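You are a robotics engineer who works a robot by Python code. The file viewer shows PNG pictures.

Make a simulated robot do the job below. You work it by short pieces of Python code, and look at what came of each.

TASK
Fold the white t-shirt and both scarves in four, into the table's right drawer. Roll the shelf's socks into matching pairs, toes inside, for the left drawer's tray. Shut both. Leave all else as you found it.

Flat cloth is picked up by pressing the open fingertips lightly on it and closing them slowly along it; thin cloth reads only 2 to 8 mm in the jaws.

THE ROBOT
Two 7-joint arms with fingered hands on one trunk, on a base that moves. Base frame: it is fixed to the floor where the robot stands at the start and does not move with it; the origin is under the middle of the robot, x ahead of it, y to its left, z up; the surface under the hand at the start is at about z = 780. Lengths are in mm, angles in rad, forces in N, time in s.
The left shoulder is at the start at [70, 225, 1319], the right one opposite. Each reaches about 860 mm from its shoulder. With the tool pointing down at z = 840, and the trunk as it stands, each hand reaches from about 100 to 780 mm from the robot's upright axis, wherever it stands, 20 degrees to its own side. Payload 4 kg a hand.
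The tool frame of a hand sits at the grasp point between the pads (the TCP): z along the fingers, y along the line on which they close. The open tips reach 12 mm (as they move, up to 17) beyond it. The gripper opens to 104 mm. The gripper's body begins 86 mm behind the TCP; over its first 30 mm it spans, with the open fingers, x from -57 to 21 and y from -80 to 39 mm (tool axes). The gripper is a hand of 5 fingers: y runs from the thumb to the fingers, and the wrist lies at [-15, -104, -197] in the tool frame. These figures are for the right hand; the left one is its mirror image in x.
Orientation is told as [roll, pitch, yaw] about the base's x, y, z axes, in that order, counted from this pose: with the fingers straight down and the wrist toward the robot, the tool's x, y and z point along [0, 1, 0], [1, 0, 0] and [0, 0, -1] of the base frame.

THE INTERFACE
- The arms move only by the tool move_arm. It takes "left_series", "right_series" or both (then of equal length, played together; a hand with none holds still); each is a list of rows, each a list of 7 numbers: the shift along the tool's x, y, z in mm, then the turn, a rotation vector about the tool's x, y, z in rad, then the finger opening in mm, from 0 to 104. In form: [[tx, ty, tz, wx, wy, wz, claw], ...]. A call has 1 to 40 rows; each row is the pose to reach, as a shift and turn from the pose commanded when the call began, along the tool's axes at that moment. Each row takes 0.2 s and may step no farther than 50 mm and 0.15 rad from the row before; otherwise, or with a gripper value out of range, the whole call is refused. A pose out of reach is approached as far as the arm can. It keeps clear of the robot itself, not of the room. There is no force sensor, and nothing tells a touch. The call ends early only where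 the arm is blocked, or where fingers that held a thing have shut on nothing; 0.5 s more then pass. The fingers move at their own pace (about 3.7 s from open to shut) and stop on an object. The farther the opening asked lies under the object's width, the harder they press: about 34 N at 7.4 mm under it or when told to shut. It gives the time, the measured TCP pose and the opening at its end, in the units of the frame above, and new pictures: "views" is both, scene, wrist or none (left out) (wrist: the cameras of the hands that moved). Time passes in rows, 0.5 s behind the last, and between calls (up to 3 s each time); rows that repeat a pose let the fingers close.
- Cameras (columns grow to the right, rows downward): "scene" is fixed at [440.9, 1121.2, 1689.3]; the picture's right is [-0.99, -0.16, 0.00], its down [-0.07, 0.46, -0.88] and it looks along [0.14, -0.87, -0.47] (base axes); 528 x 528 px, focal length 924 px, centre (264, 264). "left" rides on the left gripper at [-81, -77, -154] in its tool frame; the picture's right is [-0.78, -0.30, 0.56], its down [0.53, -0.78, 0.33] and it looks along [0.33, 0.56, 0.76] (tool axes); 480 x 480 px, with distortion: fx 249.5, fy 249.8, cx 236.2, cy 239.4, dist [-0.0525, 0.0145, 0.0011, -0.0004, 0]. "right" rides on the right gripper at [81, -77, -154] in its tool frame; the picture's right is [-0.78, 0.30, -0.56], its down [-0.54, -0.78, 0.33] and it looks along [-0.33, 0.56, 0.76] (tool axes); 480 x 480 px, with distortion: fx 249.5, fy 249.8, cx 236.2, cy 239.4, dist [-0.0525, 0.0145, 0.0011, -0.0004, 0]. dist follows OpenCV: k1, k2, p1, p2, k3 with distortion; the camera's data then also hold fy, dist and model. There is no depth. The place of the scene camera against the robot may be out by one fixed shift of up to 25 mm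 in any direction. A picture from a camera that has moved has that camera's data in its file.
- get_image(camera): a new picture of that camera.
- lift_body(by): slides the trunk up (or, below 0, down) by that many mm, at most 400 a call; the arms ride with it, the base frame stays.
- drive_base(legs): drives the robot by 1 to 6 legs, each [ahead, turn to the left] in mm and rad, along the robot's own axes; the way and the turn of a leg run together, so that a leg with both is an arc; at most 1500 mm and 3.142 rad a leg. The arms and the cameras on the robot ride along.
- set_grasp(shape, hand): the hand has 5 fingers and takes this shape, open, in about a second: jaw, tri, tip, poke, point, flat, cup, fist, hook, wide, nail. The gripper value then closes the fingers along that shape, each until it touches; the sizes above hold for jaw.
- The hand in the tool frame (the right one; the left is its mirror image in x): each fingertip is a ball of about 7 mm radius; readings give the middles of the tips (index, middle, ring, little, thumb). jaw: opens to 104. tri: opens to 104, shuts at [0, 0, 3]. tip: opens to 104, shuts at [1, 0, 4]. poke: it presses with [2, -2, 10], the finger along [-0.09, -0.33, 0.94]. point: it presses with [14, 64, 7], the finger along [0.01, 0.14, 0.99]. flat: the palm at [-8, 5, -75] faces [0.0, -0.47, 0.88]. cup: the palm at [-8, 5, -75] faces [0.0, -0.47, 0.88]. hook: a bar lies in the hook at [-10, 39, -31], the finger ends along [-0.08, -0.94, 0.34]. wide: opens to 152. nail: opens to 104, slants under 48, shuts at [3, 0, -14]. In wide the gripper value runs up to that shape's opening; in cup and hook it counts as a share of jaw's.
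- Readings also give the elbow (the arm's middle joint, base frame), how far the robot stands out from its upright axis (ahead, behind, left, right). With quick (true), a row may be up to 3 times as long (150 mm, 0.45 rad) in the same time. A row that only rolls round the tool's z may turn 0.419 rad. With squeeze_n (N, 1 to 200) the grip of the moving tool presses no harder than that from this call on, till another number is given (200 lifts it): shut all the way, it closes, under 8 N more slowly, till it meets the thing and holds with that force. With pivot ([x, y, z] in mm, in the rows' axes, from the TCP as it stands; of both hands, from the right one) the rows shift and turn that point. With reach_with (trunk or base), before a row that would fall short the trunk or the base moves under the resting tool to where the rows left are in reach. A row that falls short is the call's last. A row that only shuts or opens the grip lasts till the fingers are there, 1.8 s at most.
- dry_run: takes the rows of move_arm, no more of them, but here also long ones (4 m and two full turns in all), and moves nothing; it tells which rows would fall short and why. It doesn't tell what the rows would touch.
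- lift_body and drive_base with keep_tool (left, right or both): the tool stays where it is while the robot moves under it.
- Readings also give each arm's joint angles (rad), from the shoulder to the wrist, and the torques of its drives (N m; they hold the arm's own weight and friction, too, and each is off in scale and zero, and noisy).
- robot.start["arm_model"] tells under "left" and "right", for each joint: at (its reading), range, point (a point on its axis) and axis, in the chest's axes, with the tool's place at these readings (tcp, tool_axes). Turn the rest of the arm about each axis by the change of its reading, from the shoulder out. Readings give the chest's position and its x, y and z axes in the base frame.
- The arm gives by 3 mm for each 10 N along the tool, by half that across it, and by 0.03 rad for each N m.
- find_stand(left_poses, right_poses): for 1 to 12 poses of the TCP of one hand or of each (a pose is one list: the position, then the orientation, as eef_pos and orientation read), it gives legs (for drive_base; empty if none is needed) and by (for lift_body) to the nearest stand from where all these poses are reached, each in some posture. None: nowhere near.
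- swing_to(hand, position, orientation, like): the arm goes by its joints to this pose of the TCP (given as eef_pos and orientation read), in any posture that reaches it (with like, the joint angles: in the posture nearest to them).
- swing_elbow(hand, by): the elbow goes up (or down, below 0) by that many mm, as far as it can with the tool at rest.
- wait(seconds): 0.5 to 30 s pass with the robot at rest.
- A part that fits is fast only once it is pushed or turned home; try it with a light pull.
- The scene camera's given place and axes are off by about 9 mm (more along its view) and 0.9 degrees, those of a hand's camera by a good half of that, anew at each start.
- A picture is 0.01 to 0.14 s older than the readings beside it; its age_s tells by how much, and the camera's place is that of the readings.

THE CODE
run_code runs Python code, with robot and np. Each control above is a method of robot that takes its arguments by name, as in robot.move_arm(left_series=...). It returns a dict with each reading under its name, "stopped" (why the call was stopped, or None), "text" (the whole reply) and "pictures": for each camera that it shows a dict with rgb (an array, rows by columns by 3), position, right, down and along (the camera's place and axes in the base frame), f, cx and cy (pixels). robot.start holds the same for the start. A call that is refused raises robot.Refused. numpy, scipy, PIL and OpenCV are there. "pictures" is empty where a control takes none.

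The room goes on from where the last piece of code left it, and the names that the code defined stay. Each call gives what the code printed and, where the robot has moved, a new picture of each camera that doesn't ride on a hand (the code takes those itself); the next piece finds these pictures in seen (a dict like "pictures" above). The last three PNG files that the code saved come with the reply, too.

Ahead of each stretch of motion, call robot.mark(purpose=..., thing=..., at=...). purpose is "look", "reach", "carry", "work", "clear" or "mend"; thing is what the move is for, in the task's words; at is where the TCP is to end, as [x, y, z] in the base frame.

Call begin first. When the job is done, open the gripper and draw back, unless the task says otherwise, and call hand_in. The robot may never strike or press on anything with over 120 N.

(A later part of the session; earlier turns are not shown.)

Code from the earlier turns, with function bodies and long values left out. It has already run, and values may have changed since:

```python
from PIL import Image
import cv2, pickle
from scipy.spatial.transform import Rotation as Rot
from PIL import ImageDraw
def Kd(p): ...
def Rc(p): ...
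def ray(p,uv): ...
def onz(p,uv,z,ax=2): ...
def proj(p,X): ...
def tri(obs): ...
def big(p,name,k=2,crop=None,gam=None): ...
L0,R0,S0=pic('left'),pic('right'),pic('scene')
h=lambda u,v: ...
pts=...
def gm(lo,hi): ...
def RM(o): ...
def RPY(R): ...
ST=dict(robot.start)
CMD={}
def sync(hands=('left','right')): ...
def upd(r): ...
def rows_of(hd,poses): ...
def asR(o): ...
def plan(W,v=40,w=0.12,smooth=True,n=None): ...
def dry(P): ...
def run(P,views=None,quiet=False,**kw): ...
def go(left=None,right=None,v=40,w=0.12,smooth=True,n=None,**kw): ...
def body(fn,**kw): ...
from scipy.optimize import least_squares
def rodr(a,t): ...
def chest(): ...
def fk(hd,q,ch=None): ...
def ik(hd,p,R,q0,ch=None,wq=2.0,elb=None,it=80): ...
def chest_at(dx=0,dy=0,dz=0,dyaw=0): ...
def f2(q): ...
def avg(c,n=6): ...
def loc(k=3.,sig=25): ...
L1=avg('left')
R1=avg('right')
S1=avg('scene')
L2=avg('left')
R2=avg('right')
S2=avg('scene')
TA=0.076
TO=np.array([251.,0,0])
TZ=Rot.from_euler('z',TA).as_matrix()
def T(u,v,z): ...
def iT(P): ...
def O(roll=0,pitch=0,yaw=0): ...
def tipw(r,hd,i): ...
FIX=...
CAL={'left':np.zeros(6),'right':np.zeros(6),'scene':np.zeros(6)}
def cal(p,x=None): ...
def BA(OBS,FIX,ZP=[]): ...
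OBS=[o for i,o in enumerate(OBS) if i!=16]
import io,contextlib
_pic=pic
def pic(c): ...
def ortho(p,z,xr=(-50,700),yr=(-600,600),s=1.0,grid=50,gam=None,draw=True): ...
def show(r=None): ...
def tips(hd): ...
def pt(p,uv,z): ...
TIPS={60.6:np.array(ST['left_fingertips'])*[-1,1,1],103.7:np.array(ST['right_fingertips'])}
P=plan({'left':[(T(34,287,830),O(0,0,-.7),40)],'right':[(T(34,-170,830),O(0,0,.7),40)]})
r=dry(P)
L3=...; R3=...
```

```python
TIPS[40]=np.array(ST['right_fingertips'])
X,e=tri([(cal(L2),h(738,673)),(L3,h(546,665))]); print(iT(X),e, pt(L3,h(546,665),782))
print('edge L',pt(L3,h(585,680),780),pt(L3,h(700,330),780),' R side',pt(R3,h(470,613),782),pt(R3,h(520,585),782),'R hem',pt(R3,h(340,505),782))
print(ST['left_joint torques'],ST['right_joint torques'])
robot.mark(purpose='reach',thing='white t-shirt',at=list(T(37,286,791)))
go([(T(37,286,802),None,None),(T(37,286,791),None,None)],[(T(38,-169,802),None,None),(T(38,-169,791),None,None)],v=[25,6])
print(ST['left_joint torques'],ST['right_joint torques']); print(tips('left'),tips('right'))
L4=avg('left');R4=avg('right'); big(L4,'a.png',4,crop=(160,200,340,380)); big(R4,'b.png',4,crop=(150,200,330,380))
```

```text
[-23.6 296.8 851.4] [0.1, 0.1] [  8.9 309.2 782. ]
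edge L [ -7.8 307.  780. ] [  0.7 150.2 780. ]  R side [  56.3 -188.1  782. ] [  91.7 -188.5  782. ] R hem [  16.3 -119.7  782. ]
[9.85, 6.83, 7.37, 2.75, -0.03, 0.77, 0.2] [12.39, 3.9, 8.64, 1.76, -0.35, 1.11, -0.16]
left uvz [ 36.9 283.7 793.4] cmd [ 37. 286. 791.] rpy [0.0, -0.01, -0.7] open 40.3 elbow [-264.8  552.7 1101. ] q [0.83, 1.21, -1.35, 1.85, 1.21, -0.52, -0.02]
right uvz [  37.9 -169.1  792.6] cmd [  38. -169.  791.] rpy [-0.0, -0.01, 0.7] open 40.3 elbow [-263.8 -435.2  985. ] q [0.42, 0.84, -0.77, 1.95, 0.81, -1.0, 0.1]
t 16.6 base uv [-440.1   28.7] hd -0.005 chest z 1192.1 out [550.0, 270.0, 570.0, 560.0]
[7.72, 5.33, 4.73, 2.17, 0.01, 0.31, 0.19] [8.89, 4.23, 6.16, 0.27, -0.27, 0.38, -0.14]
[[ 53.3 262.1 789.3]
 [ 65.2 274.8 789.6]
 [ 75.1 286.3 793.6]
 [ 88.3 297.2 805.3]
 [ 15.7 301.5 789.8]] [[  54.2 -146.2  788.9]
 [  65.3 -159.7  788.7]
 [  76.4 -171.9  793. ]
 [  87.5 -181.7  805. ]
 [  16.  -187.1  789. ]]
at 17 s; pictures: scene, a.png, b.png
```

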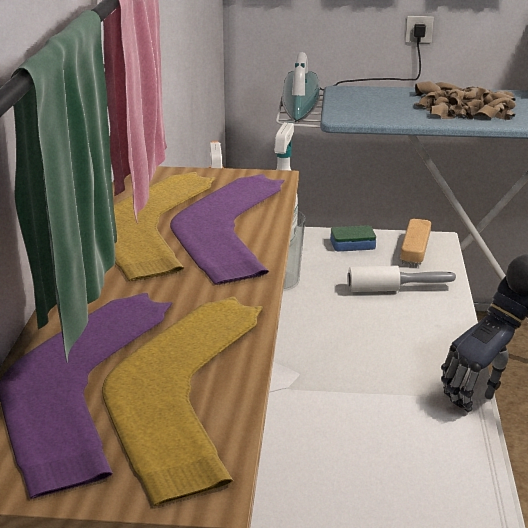

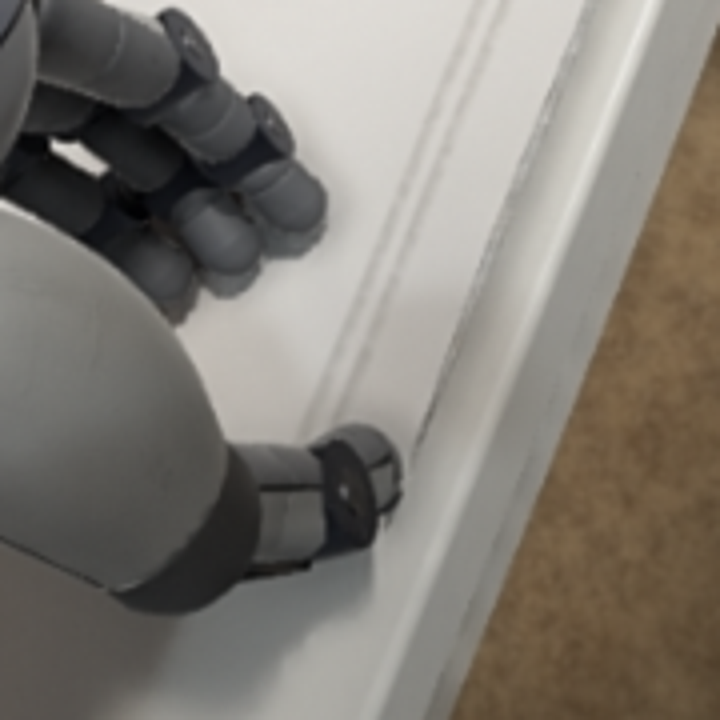

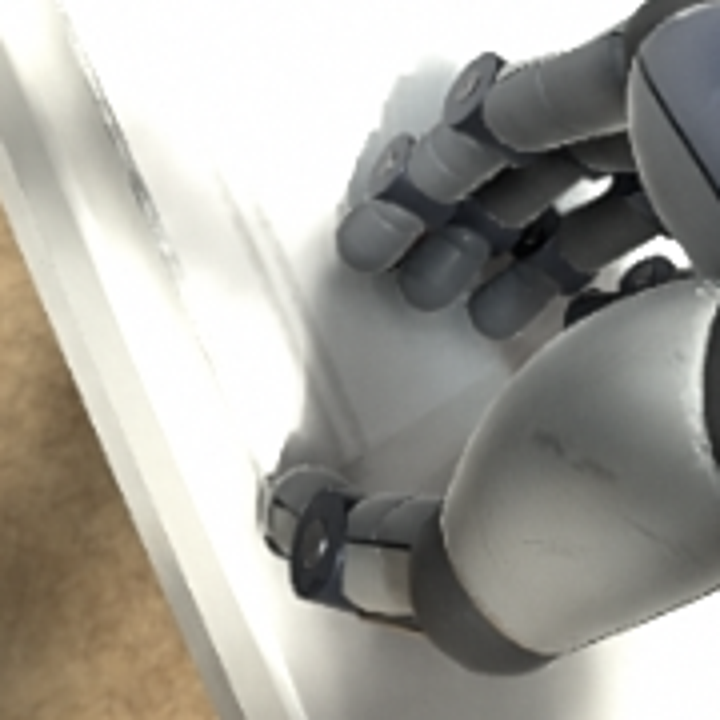

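```python
go([(T(37,286,790.5),None,0),(None,None,0)],[(T(38,-169,790.5),None,0),(None,None,0)],n=[9,2],smooth=False)
print(tips('left'),tips('right'))
L4=avg('left');R4=avg('right'); big(L4,'a.png',4,crop=(160,200,340,380)); big(R4,'b.png',4,crop=(150,200,330,380))
```

```text
left uvz [ 36.5 282.9 793.2] cmd [ 37.  286.  790.5] rpy [-0.0, -0.01, -0.7] open 0.0 elbow [-264.8  552.7 1101. ] q [0.83, 1.21, -1.35, 1.85, 1.21, -0.52, -0.02]
right uvz [  37.8 -169.2  792.6] cmd [  38.  -169.   790.5] rpy [-0.0, -0.01, 0.7] open 3.6 elbow [-263.8 -435.2  985. ] q [0.42, 0.84, -0.77, 1.95, 0.81, -1.0, 0.1]
t 20.9 base uv [-440.1   28.7] hd -0.005 chest z 1191.8 out [540.0, 270.0, 570.0, 560.0]
[[ 34.8 275.6 789.7]
 [ 43.8 293.8 791.3]
 [ 53.3 302.6 793.7]
 [ 64.9 314.7 806.3]
 [ 40.3 281.2 791. ]] [[  43.9 -158.1  787.9]
 [  46.4 -176.1  792.4]
 [  58.6 -186.8  792.1]
 [  70.8 -197.4  805.3]
 [  39.7 -166.   793.4]]
at 23 s; pictures: scene, a.png, b.png
```

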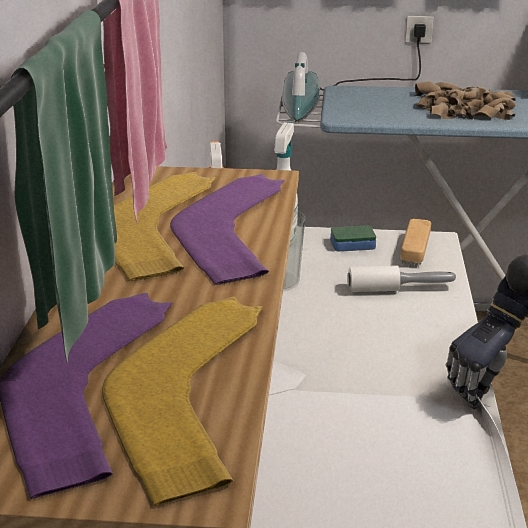

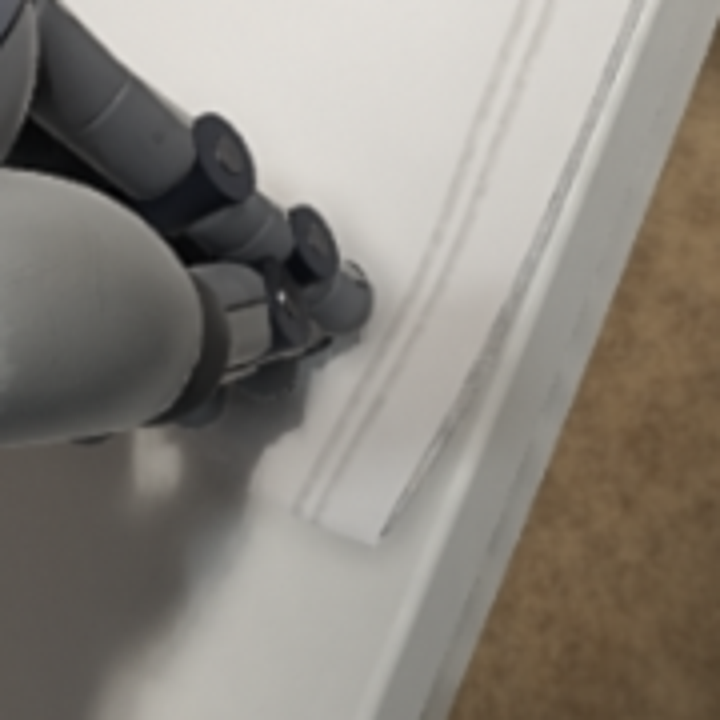

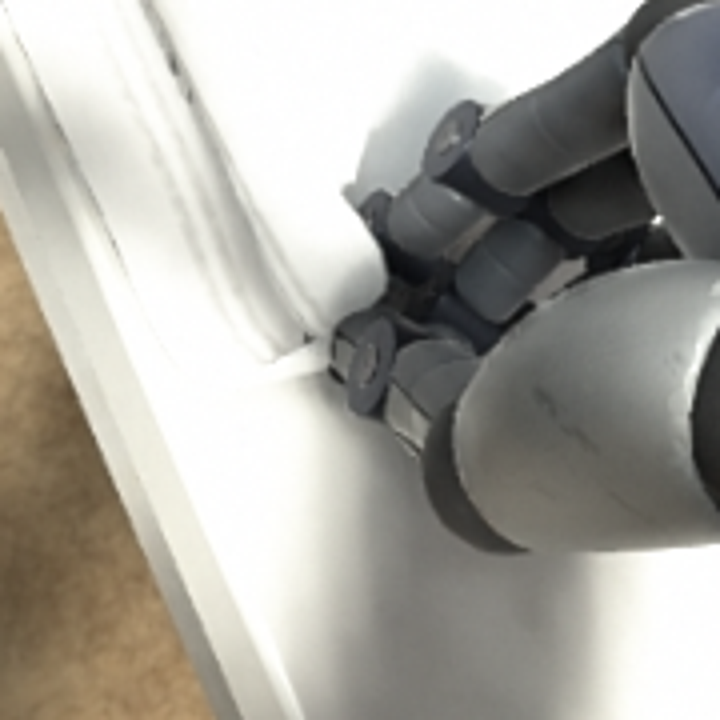

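```python
c=pt(L4,(254.3,336.0),782); print(c,pt(L4,(234,327),782))
d=np.array([np.cos(-.7),np.sin(-.7)])
g=50; th=c[:2]+[1,3.5]; ctr=th+d*(g/2+7.7)+[0,2]
print(ctr)
robot.mark(purpose='mend',thing='white t-shirt',at=list(T(*ctr,791)))
go([(T(37,286,806),None,6),(T(*ctr,806),None,g),(None,None,g),(T(*ctr,790.5),None,g)],n=[1,7,1,3],smooth=False)
print(tips('left'))
L4=avg('left'); big(L4,'a.png',4,crop=(160,200,340,380))
go([(T(*ctr,790.5),None,0),(None,None,0)],n=[11,2],smooth=False)
print(tips('left'))
L5=avg('left'); big(L5,'b.png',4,crop=(160,200,340,380))
```

```text
[  6.4 309.2 782. ] [ 24.8 311.5 782. ]
[ 32.4 293.6]
left uvz [ 31.9 291.7 793. ] cmd [ 32.4 293.6 790.5] rpy [0.0, -0.01, -0.7] open 49.2 elbow [-271.6  556.2 1105. ] q [0.81, 1.23, -1.35, 1.85, 1.23, -0.5, -0.05]
right uvz [  38.3 -169.4  792.9] cmd [  38.  -169.   790.5] rpy [-0.0, -0.01, 0.7] open 3.0 elbow [-262.8 -435.3  985. ] q [0.42, 0.84, -0.76, 1.95, 0.81, -1.0, 0.1]
t 25.8 base uv [-440.1   28.7] hd -0.005 chest z 1192.0 out [540.0, 270.0, 580.0, 560.0]
[[ 53.2 266.1 789.2]
 [ 63.7 279.8 789.3]
 [ 74.  292.7 793.8]
 [ 85.4 303.2 805.3]
 [  7.  313.1 789.7]]
left uvz [ 32.6 290.6 793.9] cmd [ 32.4 293.6 790.5] rpy [0.0, -0.01, -0.7] open 0.0 elbow [-270.6  555.2 1105. ] q [0.82, 1.23, -1.35, 1.86, 1.23, -0.51, -0.05]
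right uvz [  38.2 -169.4  792.9] cmd [  38.  -169.   790.5] rpy [-0.0, -0.01, 0.7] open 3.0 elbow [-263.8 -435.2  985. ] q [0.42, 0.84, -0.76, 1.95, 0.81, -1.0, 0.1]
t 30.5 base uv [-440.    28.7] hd -0.005 chest z 1191.8 out [540.0, 270.0, 570.0, 560.0]
[[ 30.3 283.2 790.1]
 [ 43.4 297.9 789.1]
 [ 50.6 311.8 793.5]
 [ 60.9 321.  806. ]
 [ 38.8 287.4 794. ]]
at 31 s; pictures: scene, a.png, b.png
```

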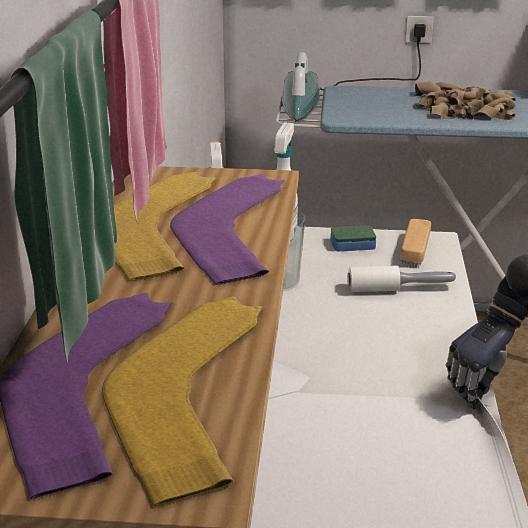

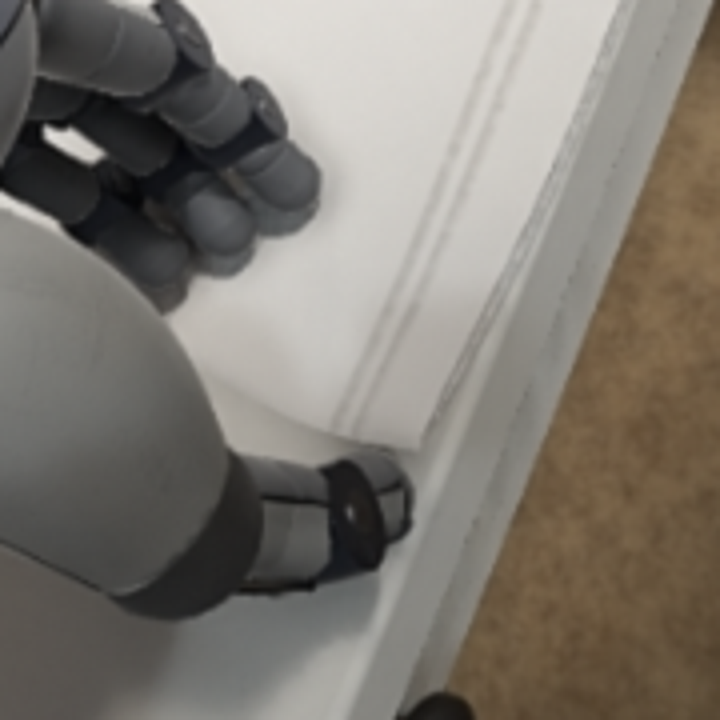

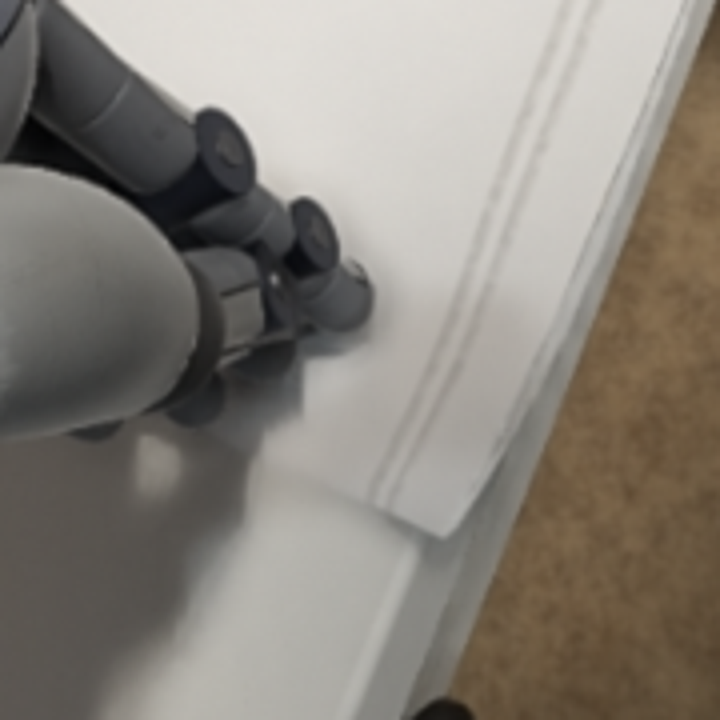

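```python
c=pt(L5,(160+445/4-.4,200+538/4-.4),781); print(c,pt(L5,(160+270/4,200+470/4),782),pt(L5,(160+600/4,200+240/4),782))
def fing(hd,P,R,g):
    """TCP pose that puts the middle of index+middle tips at P"""
    return P-R@np.array([2.5 if hd=='left' else -2.5,g/2+7,4.0])
Rl=O(0,-.8,-.15); v0=c[1]-22
W=[(T(32,293,812),None,10),(fing('left',T(14,v0,812),Rl,50),Rl,50),(None,None,50),(fing('left',T(14,v0,787),Rl,50),Rl,50)]
P=plan({'left':W},n=[1,7,1,3],smooth=False); r=dry(P)
robot.mark(purpose='mend',thing='white t-shirt',at=list(W[-1][0]))
run(P); print(tips('left'))
L4=avg('left'); big(L4,'a.png',4,crop=(160,200,340,380))
```

```text
[ -7.5 310.  781. ] [ 30.5 315.8 782. ] [-14.2 253.6 782. ]
14 rows: every row is in reach
left fingertips at the last pose, as now bent (base frame): [[222.0, 277.0, 765.0], [223.0, 297.0, 764.0], [220.0, 313.0, 765.0], [213.0, 328.0, 775.0], [224.0, 286.0, 772.0]]
left uvz [-12.6 288.  768.1] cmd [-11.3 289.3 766.8] rpy [-0.0, -0.8, -0.15] open 50.7 elbow [-474.   466.3  961. ] q [-0.51, 0.72, -0.28, 1.88, -1.82, -0.41, 2.4]
right uvz [  38.3 -168.9  793. ] cmd [  38.  -169.   790.5] rpy [-0.0, -0.01, 0.7] open 2.9 elbow [-262.8 -435.3  985. ] q [0.42, 0.84, -0.76, 1.96, 0.81, -1.0, 0.1]
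t 36.7 base uv [-440.1   28.7] hd -0.005 chest z 1191.4 out [540.0, 270.0, 500.0, 560.0]
[[ 12.  278.1 789.2]
 [ 15.3 295.1 788.8]
 [ 13.6 312.2 790.6]
 [  8.9 328.3 801.5]
 [-32.8 291.5 742.3]]
at 38 s; pictures: scene, a.png
```

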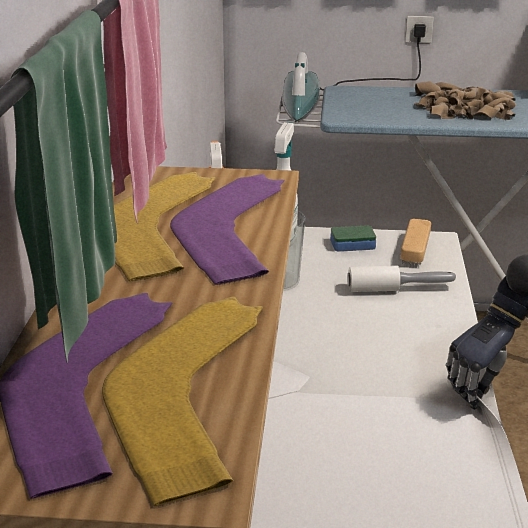

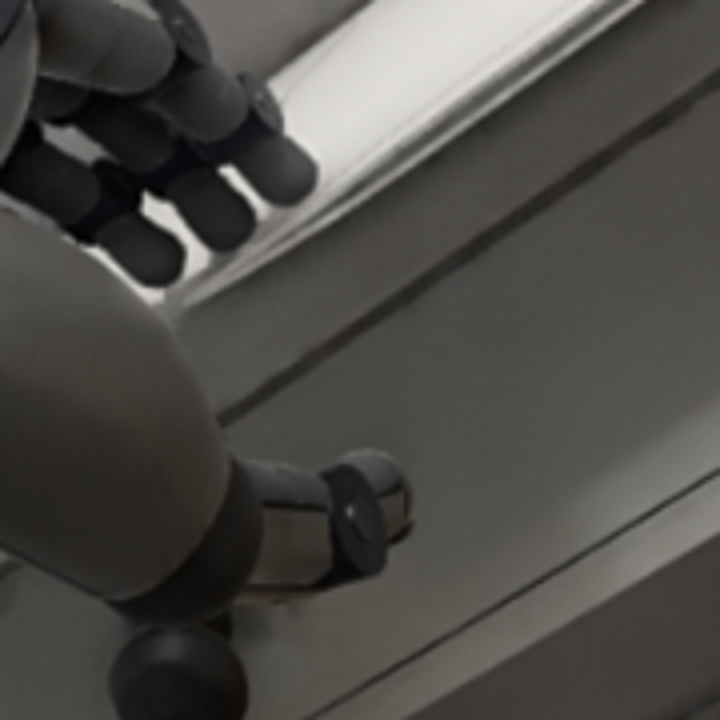

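```python
L4full=L4; big(L4,'b.png')
W=[(fing('left',T(2,v0,787),Rl,26),Rl,26),(fing('left',T(-2,v0,787),Rl,0),Rl,0),(None,None,0)]
go(W,n=[5,6,2],smooth=False); print(tips('left'))
L5=avg('left'); big(L5,'a.png',4,crop=(160,200,340,380))
```

```text
left uvz [-11.5 285.5 785.1] cmd [-10.  286.7 784.8] rpy [-0.0, -0.8, -0.15] open 3.4 elbow [-485.6  458.2  958. ] q [-0.55, 0.69, -0.2, 1.95, -1.75, -0.33, 2.3]
right uvz [  38.4 -168.9  793. ] cmd [  38.  -169.   790.5] rpy [-0.0, -0.01, 0.7] open 2.9 elbow [-262.8 -435.3  984. ] q [0.42, 0.84, -0.76, 1.96, 0.81, -1.0, 0.1]
t 43.9 base uv [-440.1   28.7] hd -0.005 chest z 1190.5 out [540.0, 270.0, 490.0, 560.0]
[[ -2.2 277.9 789.9]
 [ -1.3 294.2 789.5]
 [ -4.7 312.6 788.4]
 [ -9.4 328.4 797.8]
 [-12.7 284.2 784.3]]
at 44 s; pictures: scene, b.png, a.png
```

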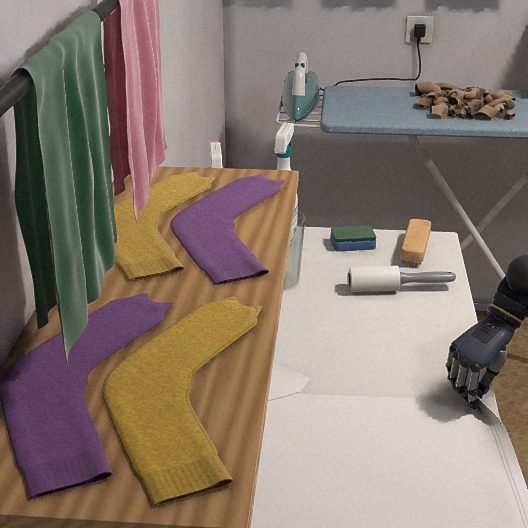

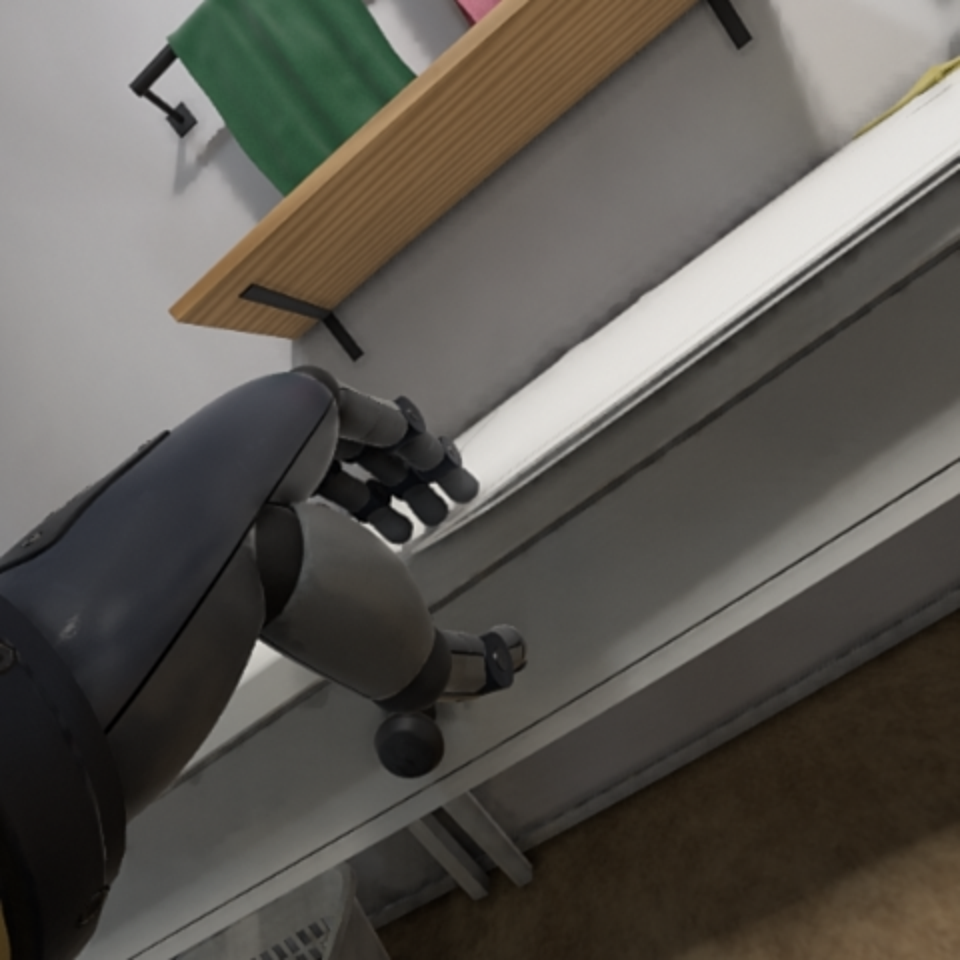

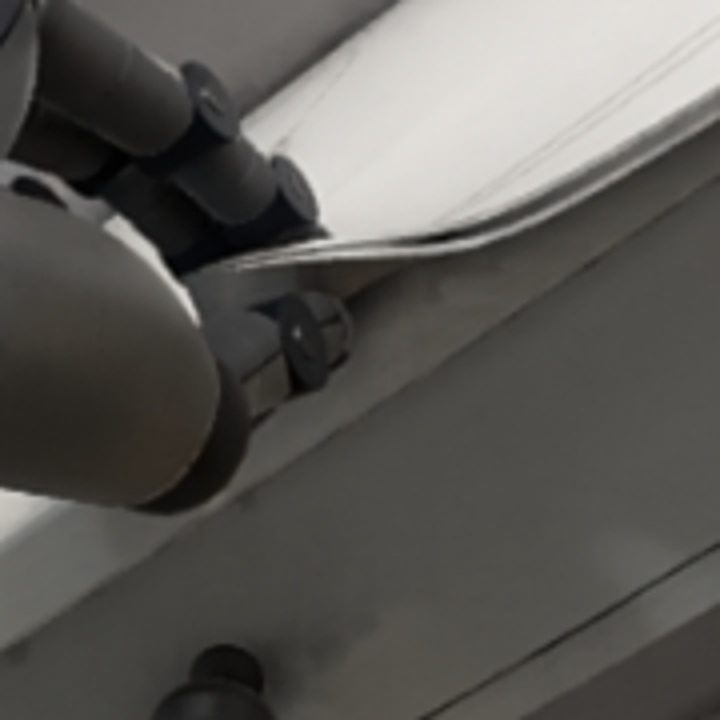

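```python
def Rv(a): return TZ@Rot.from_euler('y',a).as_matrix()@TZ.T
def Ru(a): return TZ@Rot.from_euler('x',a).as_matrix()@TZ.T
P=plan({'left':[(T(-14,286,812),None,0),(T(-45,286,860),O(0,-.6,-.3),0)],'right':[(T(25,-169,815),None,0),(T(-45,-167,860),Rv(-.35)@O(0,0,.6),0)]},v=25)
r=dry(P)
robot.mark(purpose='work',thing='white t-shirt',at=list(T(-45,286,860)))
run(P)
L5=avg('left');R5=avg('right'); big(L5,'a.png'); big(R5,'b.png')
```

```text
5 rows: every row is in reach
left fingertips at the last pose, as now bent (base frame): [[194.0, 273.0, 862.0], [195.0, 289.0, 862.0], [193.0, 307.0, 861.0], [191.0, 323.0, 871.0], [182.0, 280.0, 858.0]]
right fingertips at the last pose, as now bent (base frame): [[225.0, -158.0, 857.0], [226.0, -178.0, 862.0], [237.0, -188.0, 865.0], [244.0, -200.0, 880.0], [220.0, -167.0, 862.0]]
left uvz [-45.4 285.3 858.9] cmd [-45. 286. 860.] rpy [-0.0, -0.6, -0.3] open 1.7 elbow [-466.  544. 1069.] q [-0.81, 1.08, 0.02, 2.29, -0.82, -0.33, 1.68]
right uvz [ -45.8 -166.4  858.4] cmd [ -45. -167.  860.] rpy [-0.21, -0.29, 0.63] open 2.7 elbow [-364.8 -469.7 1000. ] q [-0.06, 1.0, -0.57, 2.47, 0.15, -0.92, 0.5]
t 46.0 base uv [-440.1   28.7] hd -0.005 chest z 1190.8 out [440.0, 270.0, 570.0, 590.0]
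at 46 s; pictures: scene, a.png, b.png
```

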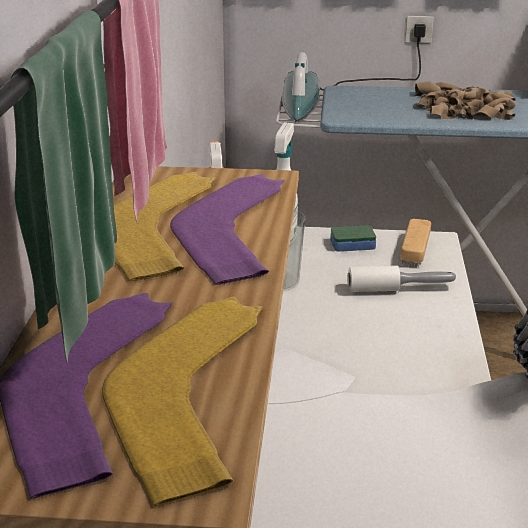

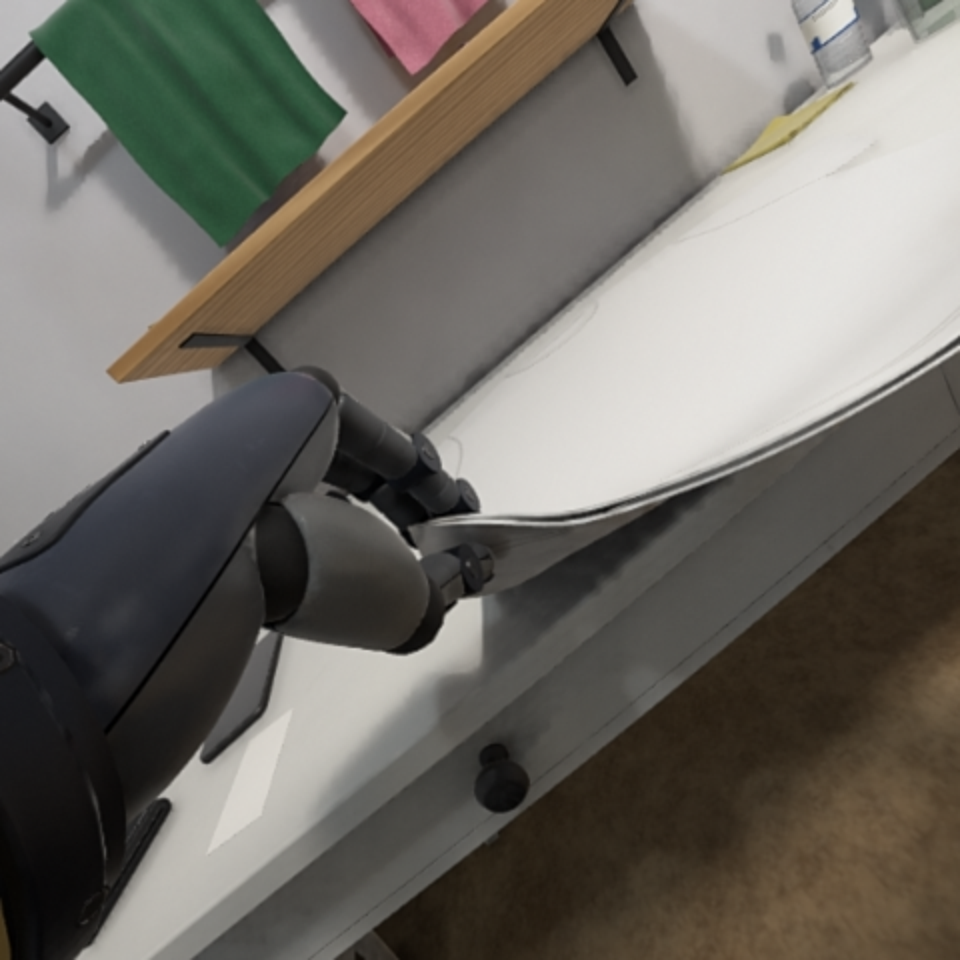

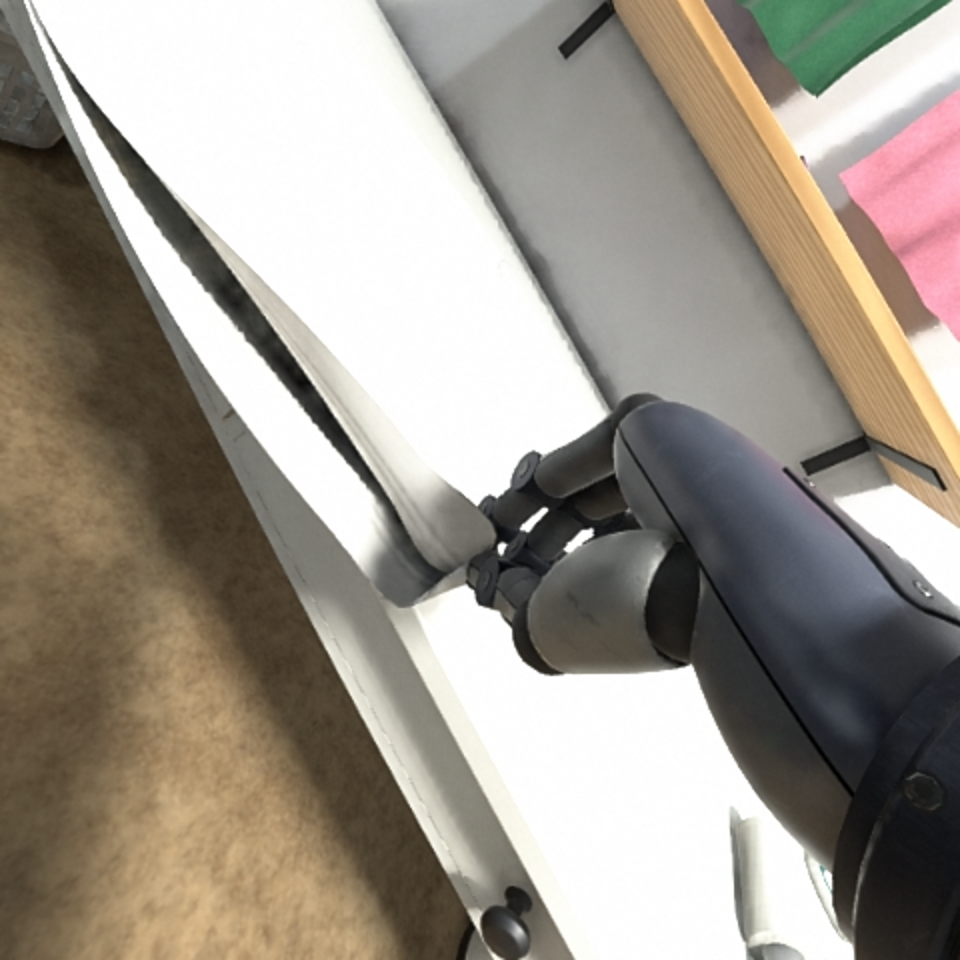

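```python
S=avg('scene'); print('sleeve before',pt(S2,(300,374.4),782),'now',pt(S,(354.5,378.5),782))
print('collar',pt(L5,h(508,375),782),pt(L5,h(594,300),782))
print('knobL',iT(tri([(L5,h(502,786)),(L4full,h(409,745)),(L3,h(566,788))])[0]),tri([(L5,h(502,786)),(L4full,h(409,745)),(L3,h(566,788))])[1])
print('knobR',iT(tri([(R5,h(506,931)),(cal(R2),h(530,911))])[0]))
robot.mark(purpose='work',thing='white t-shirt',at=list(T(-250,286,860)))
r=body('drive_base',legs=[[-205,0]])
L6=avg('left');R6=avg('right');S6=avg('scene'); big(L6,'a.png'); big(R6,'b.png'); big(S6,'c.png',4,crop=(250,300,528,528),gam=loc(3,10))
```

```text
sleeve before [ 339.5 -230.   782. ] now [ 243.6 -225.6  782. ]
collar [531.5 149.3 782. ] [535.7 -23.  782. ]
knobL [  9.3 371.6 705.3] [1.0, 1.2, 1.3]
knobR [  13.2 -386.1  713.3]
left uvz [-251.7  285.7  858.6] cmd [-251.7  285.7  858.6] rpy [-0.0, -0.59, -0.3] open 1.7 elbow [-672.6  544.6 1068. ] q [-0.81, 1.08, 0.02, 2.29, -0.82, -0.33, 1.68]
right uvz [-252.6 -166.5  858. ] cmd [-252.6 -166.5  858. ] rpy [-0.2, -0.29, 0.63] open 2.7 elbow [-572.3 -469.9 1000. ] q [-0.06, 1.0, -0.57, 2.47, 0.15, -0.92, 0.5]
t 48.6 base uv [-645.1   29.5] hd -0.001 chest z 1190.8 out [440.0, 270.0, 570.0, 590.0]
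at 49 s; pictures: scene, a.png, b.png, c.png
```

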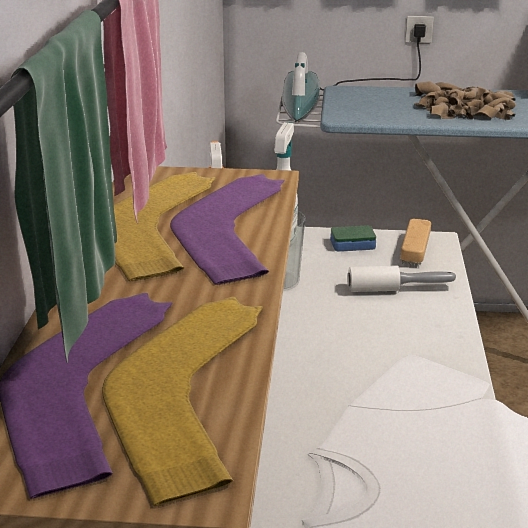

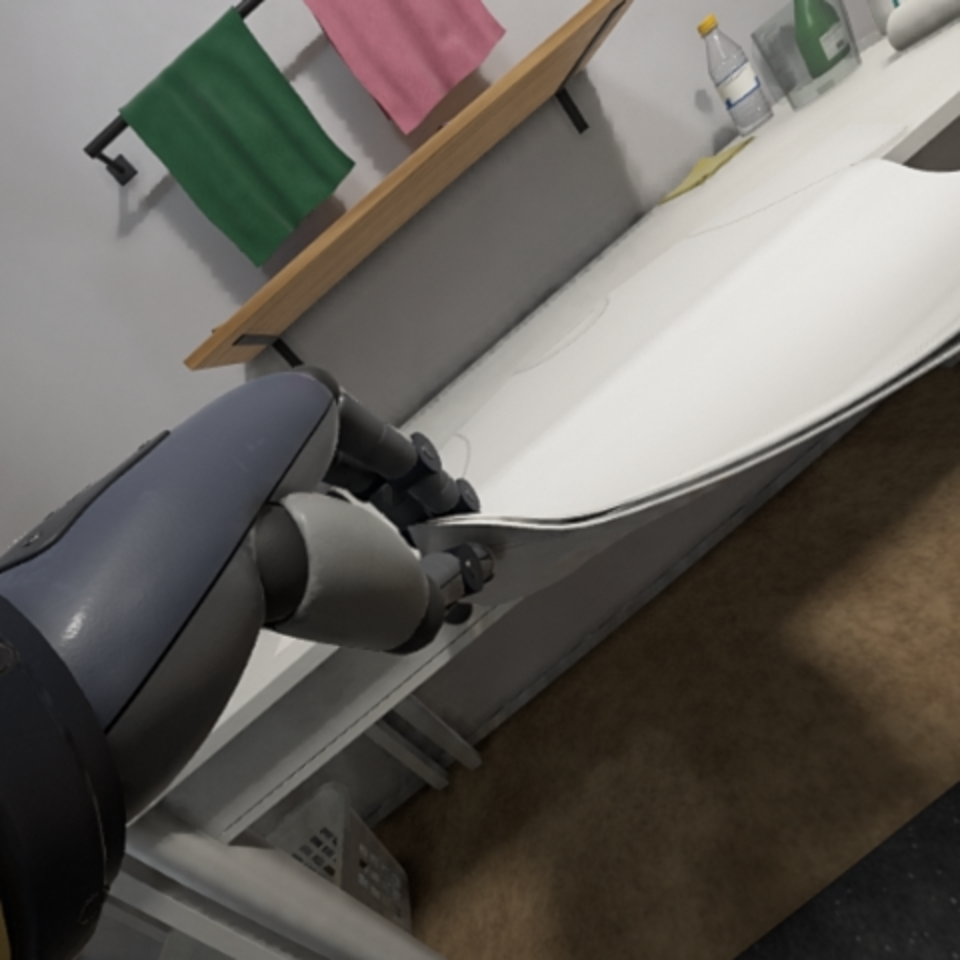

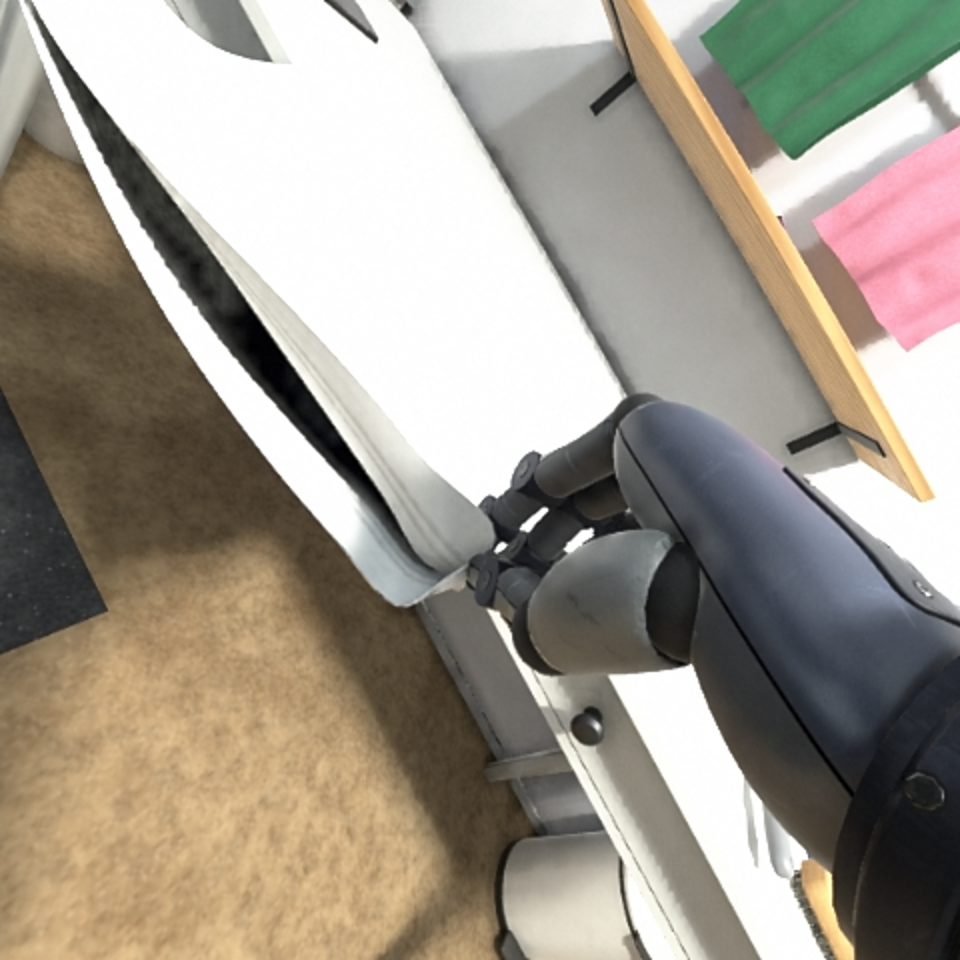

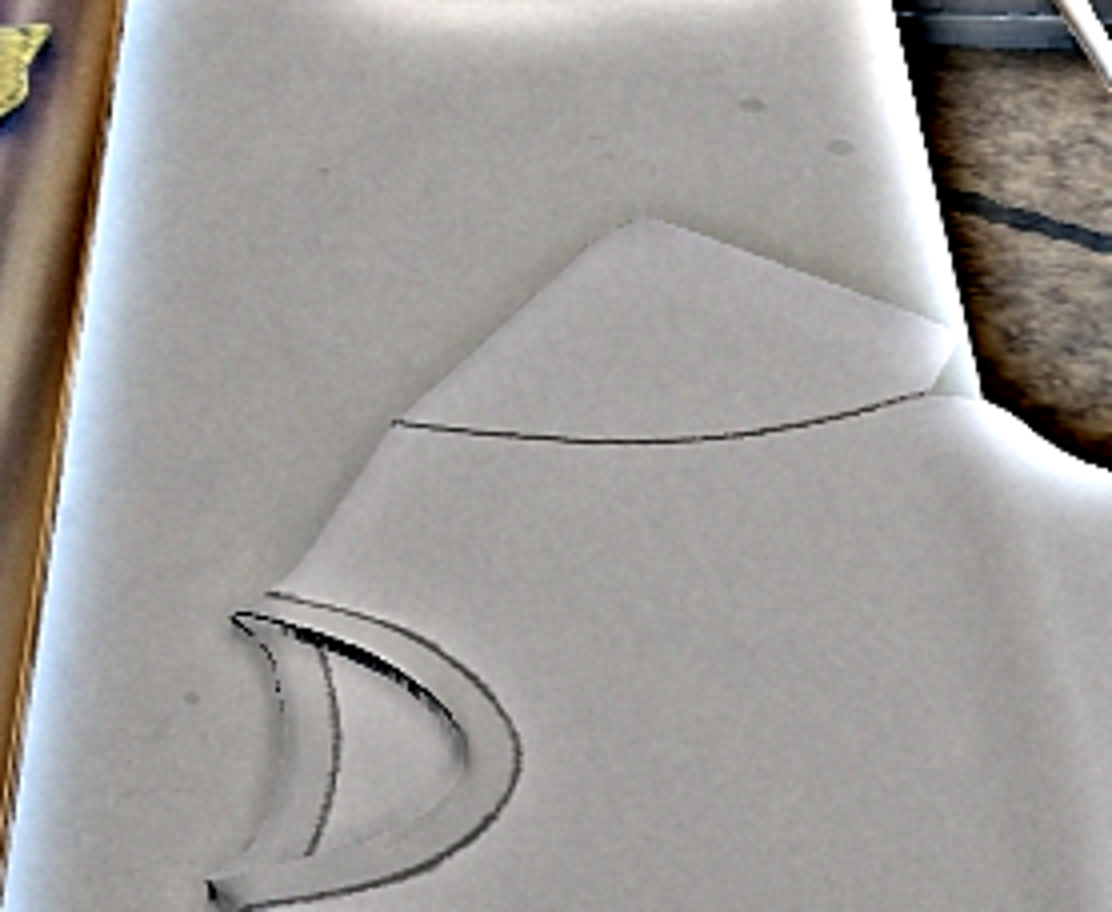

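```python
c4=lambda x,y,o=(250,300),k=4:(o[0]+(x+.5)/k-.5,o[1]+(y+.5)/k-.5)
for n_,xy in dict(tipR=(235,615),tipL=(208,882),backneck=(280,745),frontneck=(468,750),shR=(393,422),slout=(645,217),sllow=(958,330),armpit=(930,392),edge=(980,395)).items(): print(n_,pt(S6,c4(*xy),783))
P=plan({'left':[(T(-225,286,935),None,0),(T(-150,286,1015),O(0,-.55,-.3),0)],'right':[(T(-225,-167,935),None,0),(T(-150,-167,1015),Rv(-.45)@O(0,0,.5),0)]},v=30)
r=dry(P)
if 'short' not in r['text']:
    robot.mark(purpose='work',thing='white t-shirt',at=list(T(60,286,1015)))
    run(P)
    L6=avg('left');R6=avg('right'); big(L6,'a.png'); big(R6,'b.png')
```

```text
tipR [314.4 -13.3 783. ]
tipL [316.9 134.4 783. ]
backneck [294.1  60.2 783. ]
frontneck [224.7  56.9 783. ]
shR [ 254.4 -144.8  783. ]
slout [ 141.3 -312.2  783. ]
sllow [  10.3 -233.5  783. ]
armpit [  27.8 -186.   783. ]
edge [   7.  -185.7  783. ]
7 rows: right hand would fall short: row 3 (row 3: joint 4 at its end (1 is at the shoulder); short by 18.0 mm and 0.0 rad; another posture of the arm reaches the last pose; with reach_with the robot looks for a place from which the rows are in reach)
left fingertips at the last pose, as now bent (base frame): [[90.0, 265.0, 1018.0], [89.0, 282.0, 1018.0], [86.0, 300.0, 1017.0], [85.0, 316.0, 1028.0], [77.0, 273.0, 1016.0]]
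right fingertips at the last pose, as now bent (base frame): [[122.0, -165.0, 1016.0], [119.0, -186.0, 1020.0], [130.0, -198.0, 1024.0], [134.0, -210.0, 1038.0], [116.0, -174.0, 1020.0]]
at 49 s; pictures: scene
```

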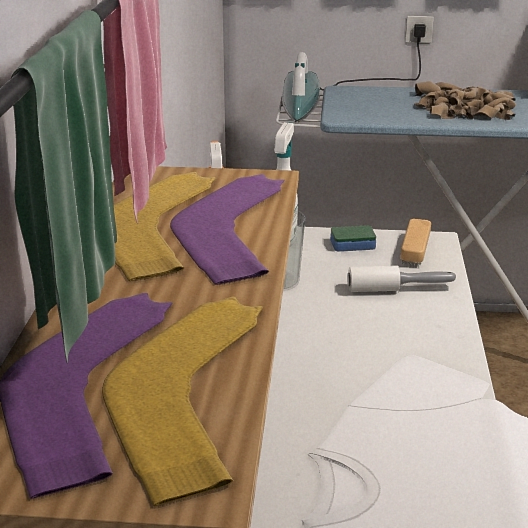

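```python
P=plan({'left':[(T(-195,286,930),None,0),(T(-125,286,1020),O(0,-.55,-.3),0)],'right':[(T(-195,-167,930),None,0),(T(-125,-167,1020),Rv(-.4)@O(0,0,.5),0)]},v=30)
r=dry(P)
if 'short' not in r['text']:
    robot.mark(purpose='work',thing='white t-shirt',at=list(T(100,286,1020)))
    run(P)
    r=body('drive_base',legs=[[225,0]])
    L6=avg('left');R6=avg('right'); big(L6,'a.png'); big(R6,'b.png')
```

```text
7 rows: every row is in reach
left fingertips at the last pose, as now bent (base frame): [[114.0, 267.0, 1023.0], [114.0, 284.0, 1023.0], [111.0, 302.0, 1022.0], [110.0, 318.0, 1033.0], [102.0, 275.0, 1021.0]]
right fingertips at the last pose, as now bent (base frame): [[147.0, -163.0, 1021.0], [145.0, -184.0, 1025.0], [155.0, -196.0, 1028.0], [160.0, -208.0, 1043.0], [141.0, -172.0, 1025.0]]
left uvz [-125.6  286.  1020.9] cmd [-125.  286. 1020.] rpy [0.0, -0.55, -0.3] open 1.7 elbow [-544.7  578.  1145. ] q [0.25, 1.44, -0.43, 2.27, 0.45, -0.53, 1.03]
right uvz [-124.9 -166.3 1020.8] cmd [-125. -167. 1020.] rpy [-0.21, -0.35, 0.54] open 2.7 elbow [-421.3 -435.3 1019. ] q [0.67, 0.83, -0.57, 2.3, 0.62, -1.31, 0.41]
t 51.8 base uv [-645.1   29.5] hd -0.001 chest z 1191.6 out [560.0, 270.0, 600.0, 560.0]
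left uvz [  98.5  285.5 1020.2] cmd [  98.5  285.5 1020.2] rpy [0.0, -0.55, -0.31] open 1.7 elbow [-321.  578. 1147.] q [0.26, 1.45, -0.44, 2.27, 0.47, -0.52, 1.01]
right uvz [  99.1 -167.2 1020.3] cmd [  99.1 -167.2 1020.3] rpy [-0.21, -0.35, 0.54] open 2.7 elbow [-198.7 -436.2 1019. ] q [0.67, 0.83, -0.57, 2.3, 0.62, -1.31, 0.41]
t 54.0 base uv [-424.    28.3] hd -0.005 chest z 1191.6 out [560.0, 270.0, 600.0, 560.0]
at 55 s; pictures: scene, a.png, b.png
```

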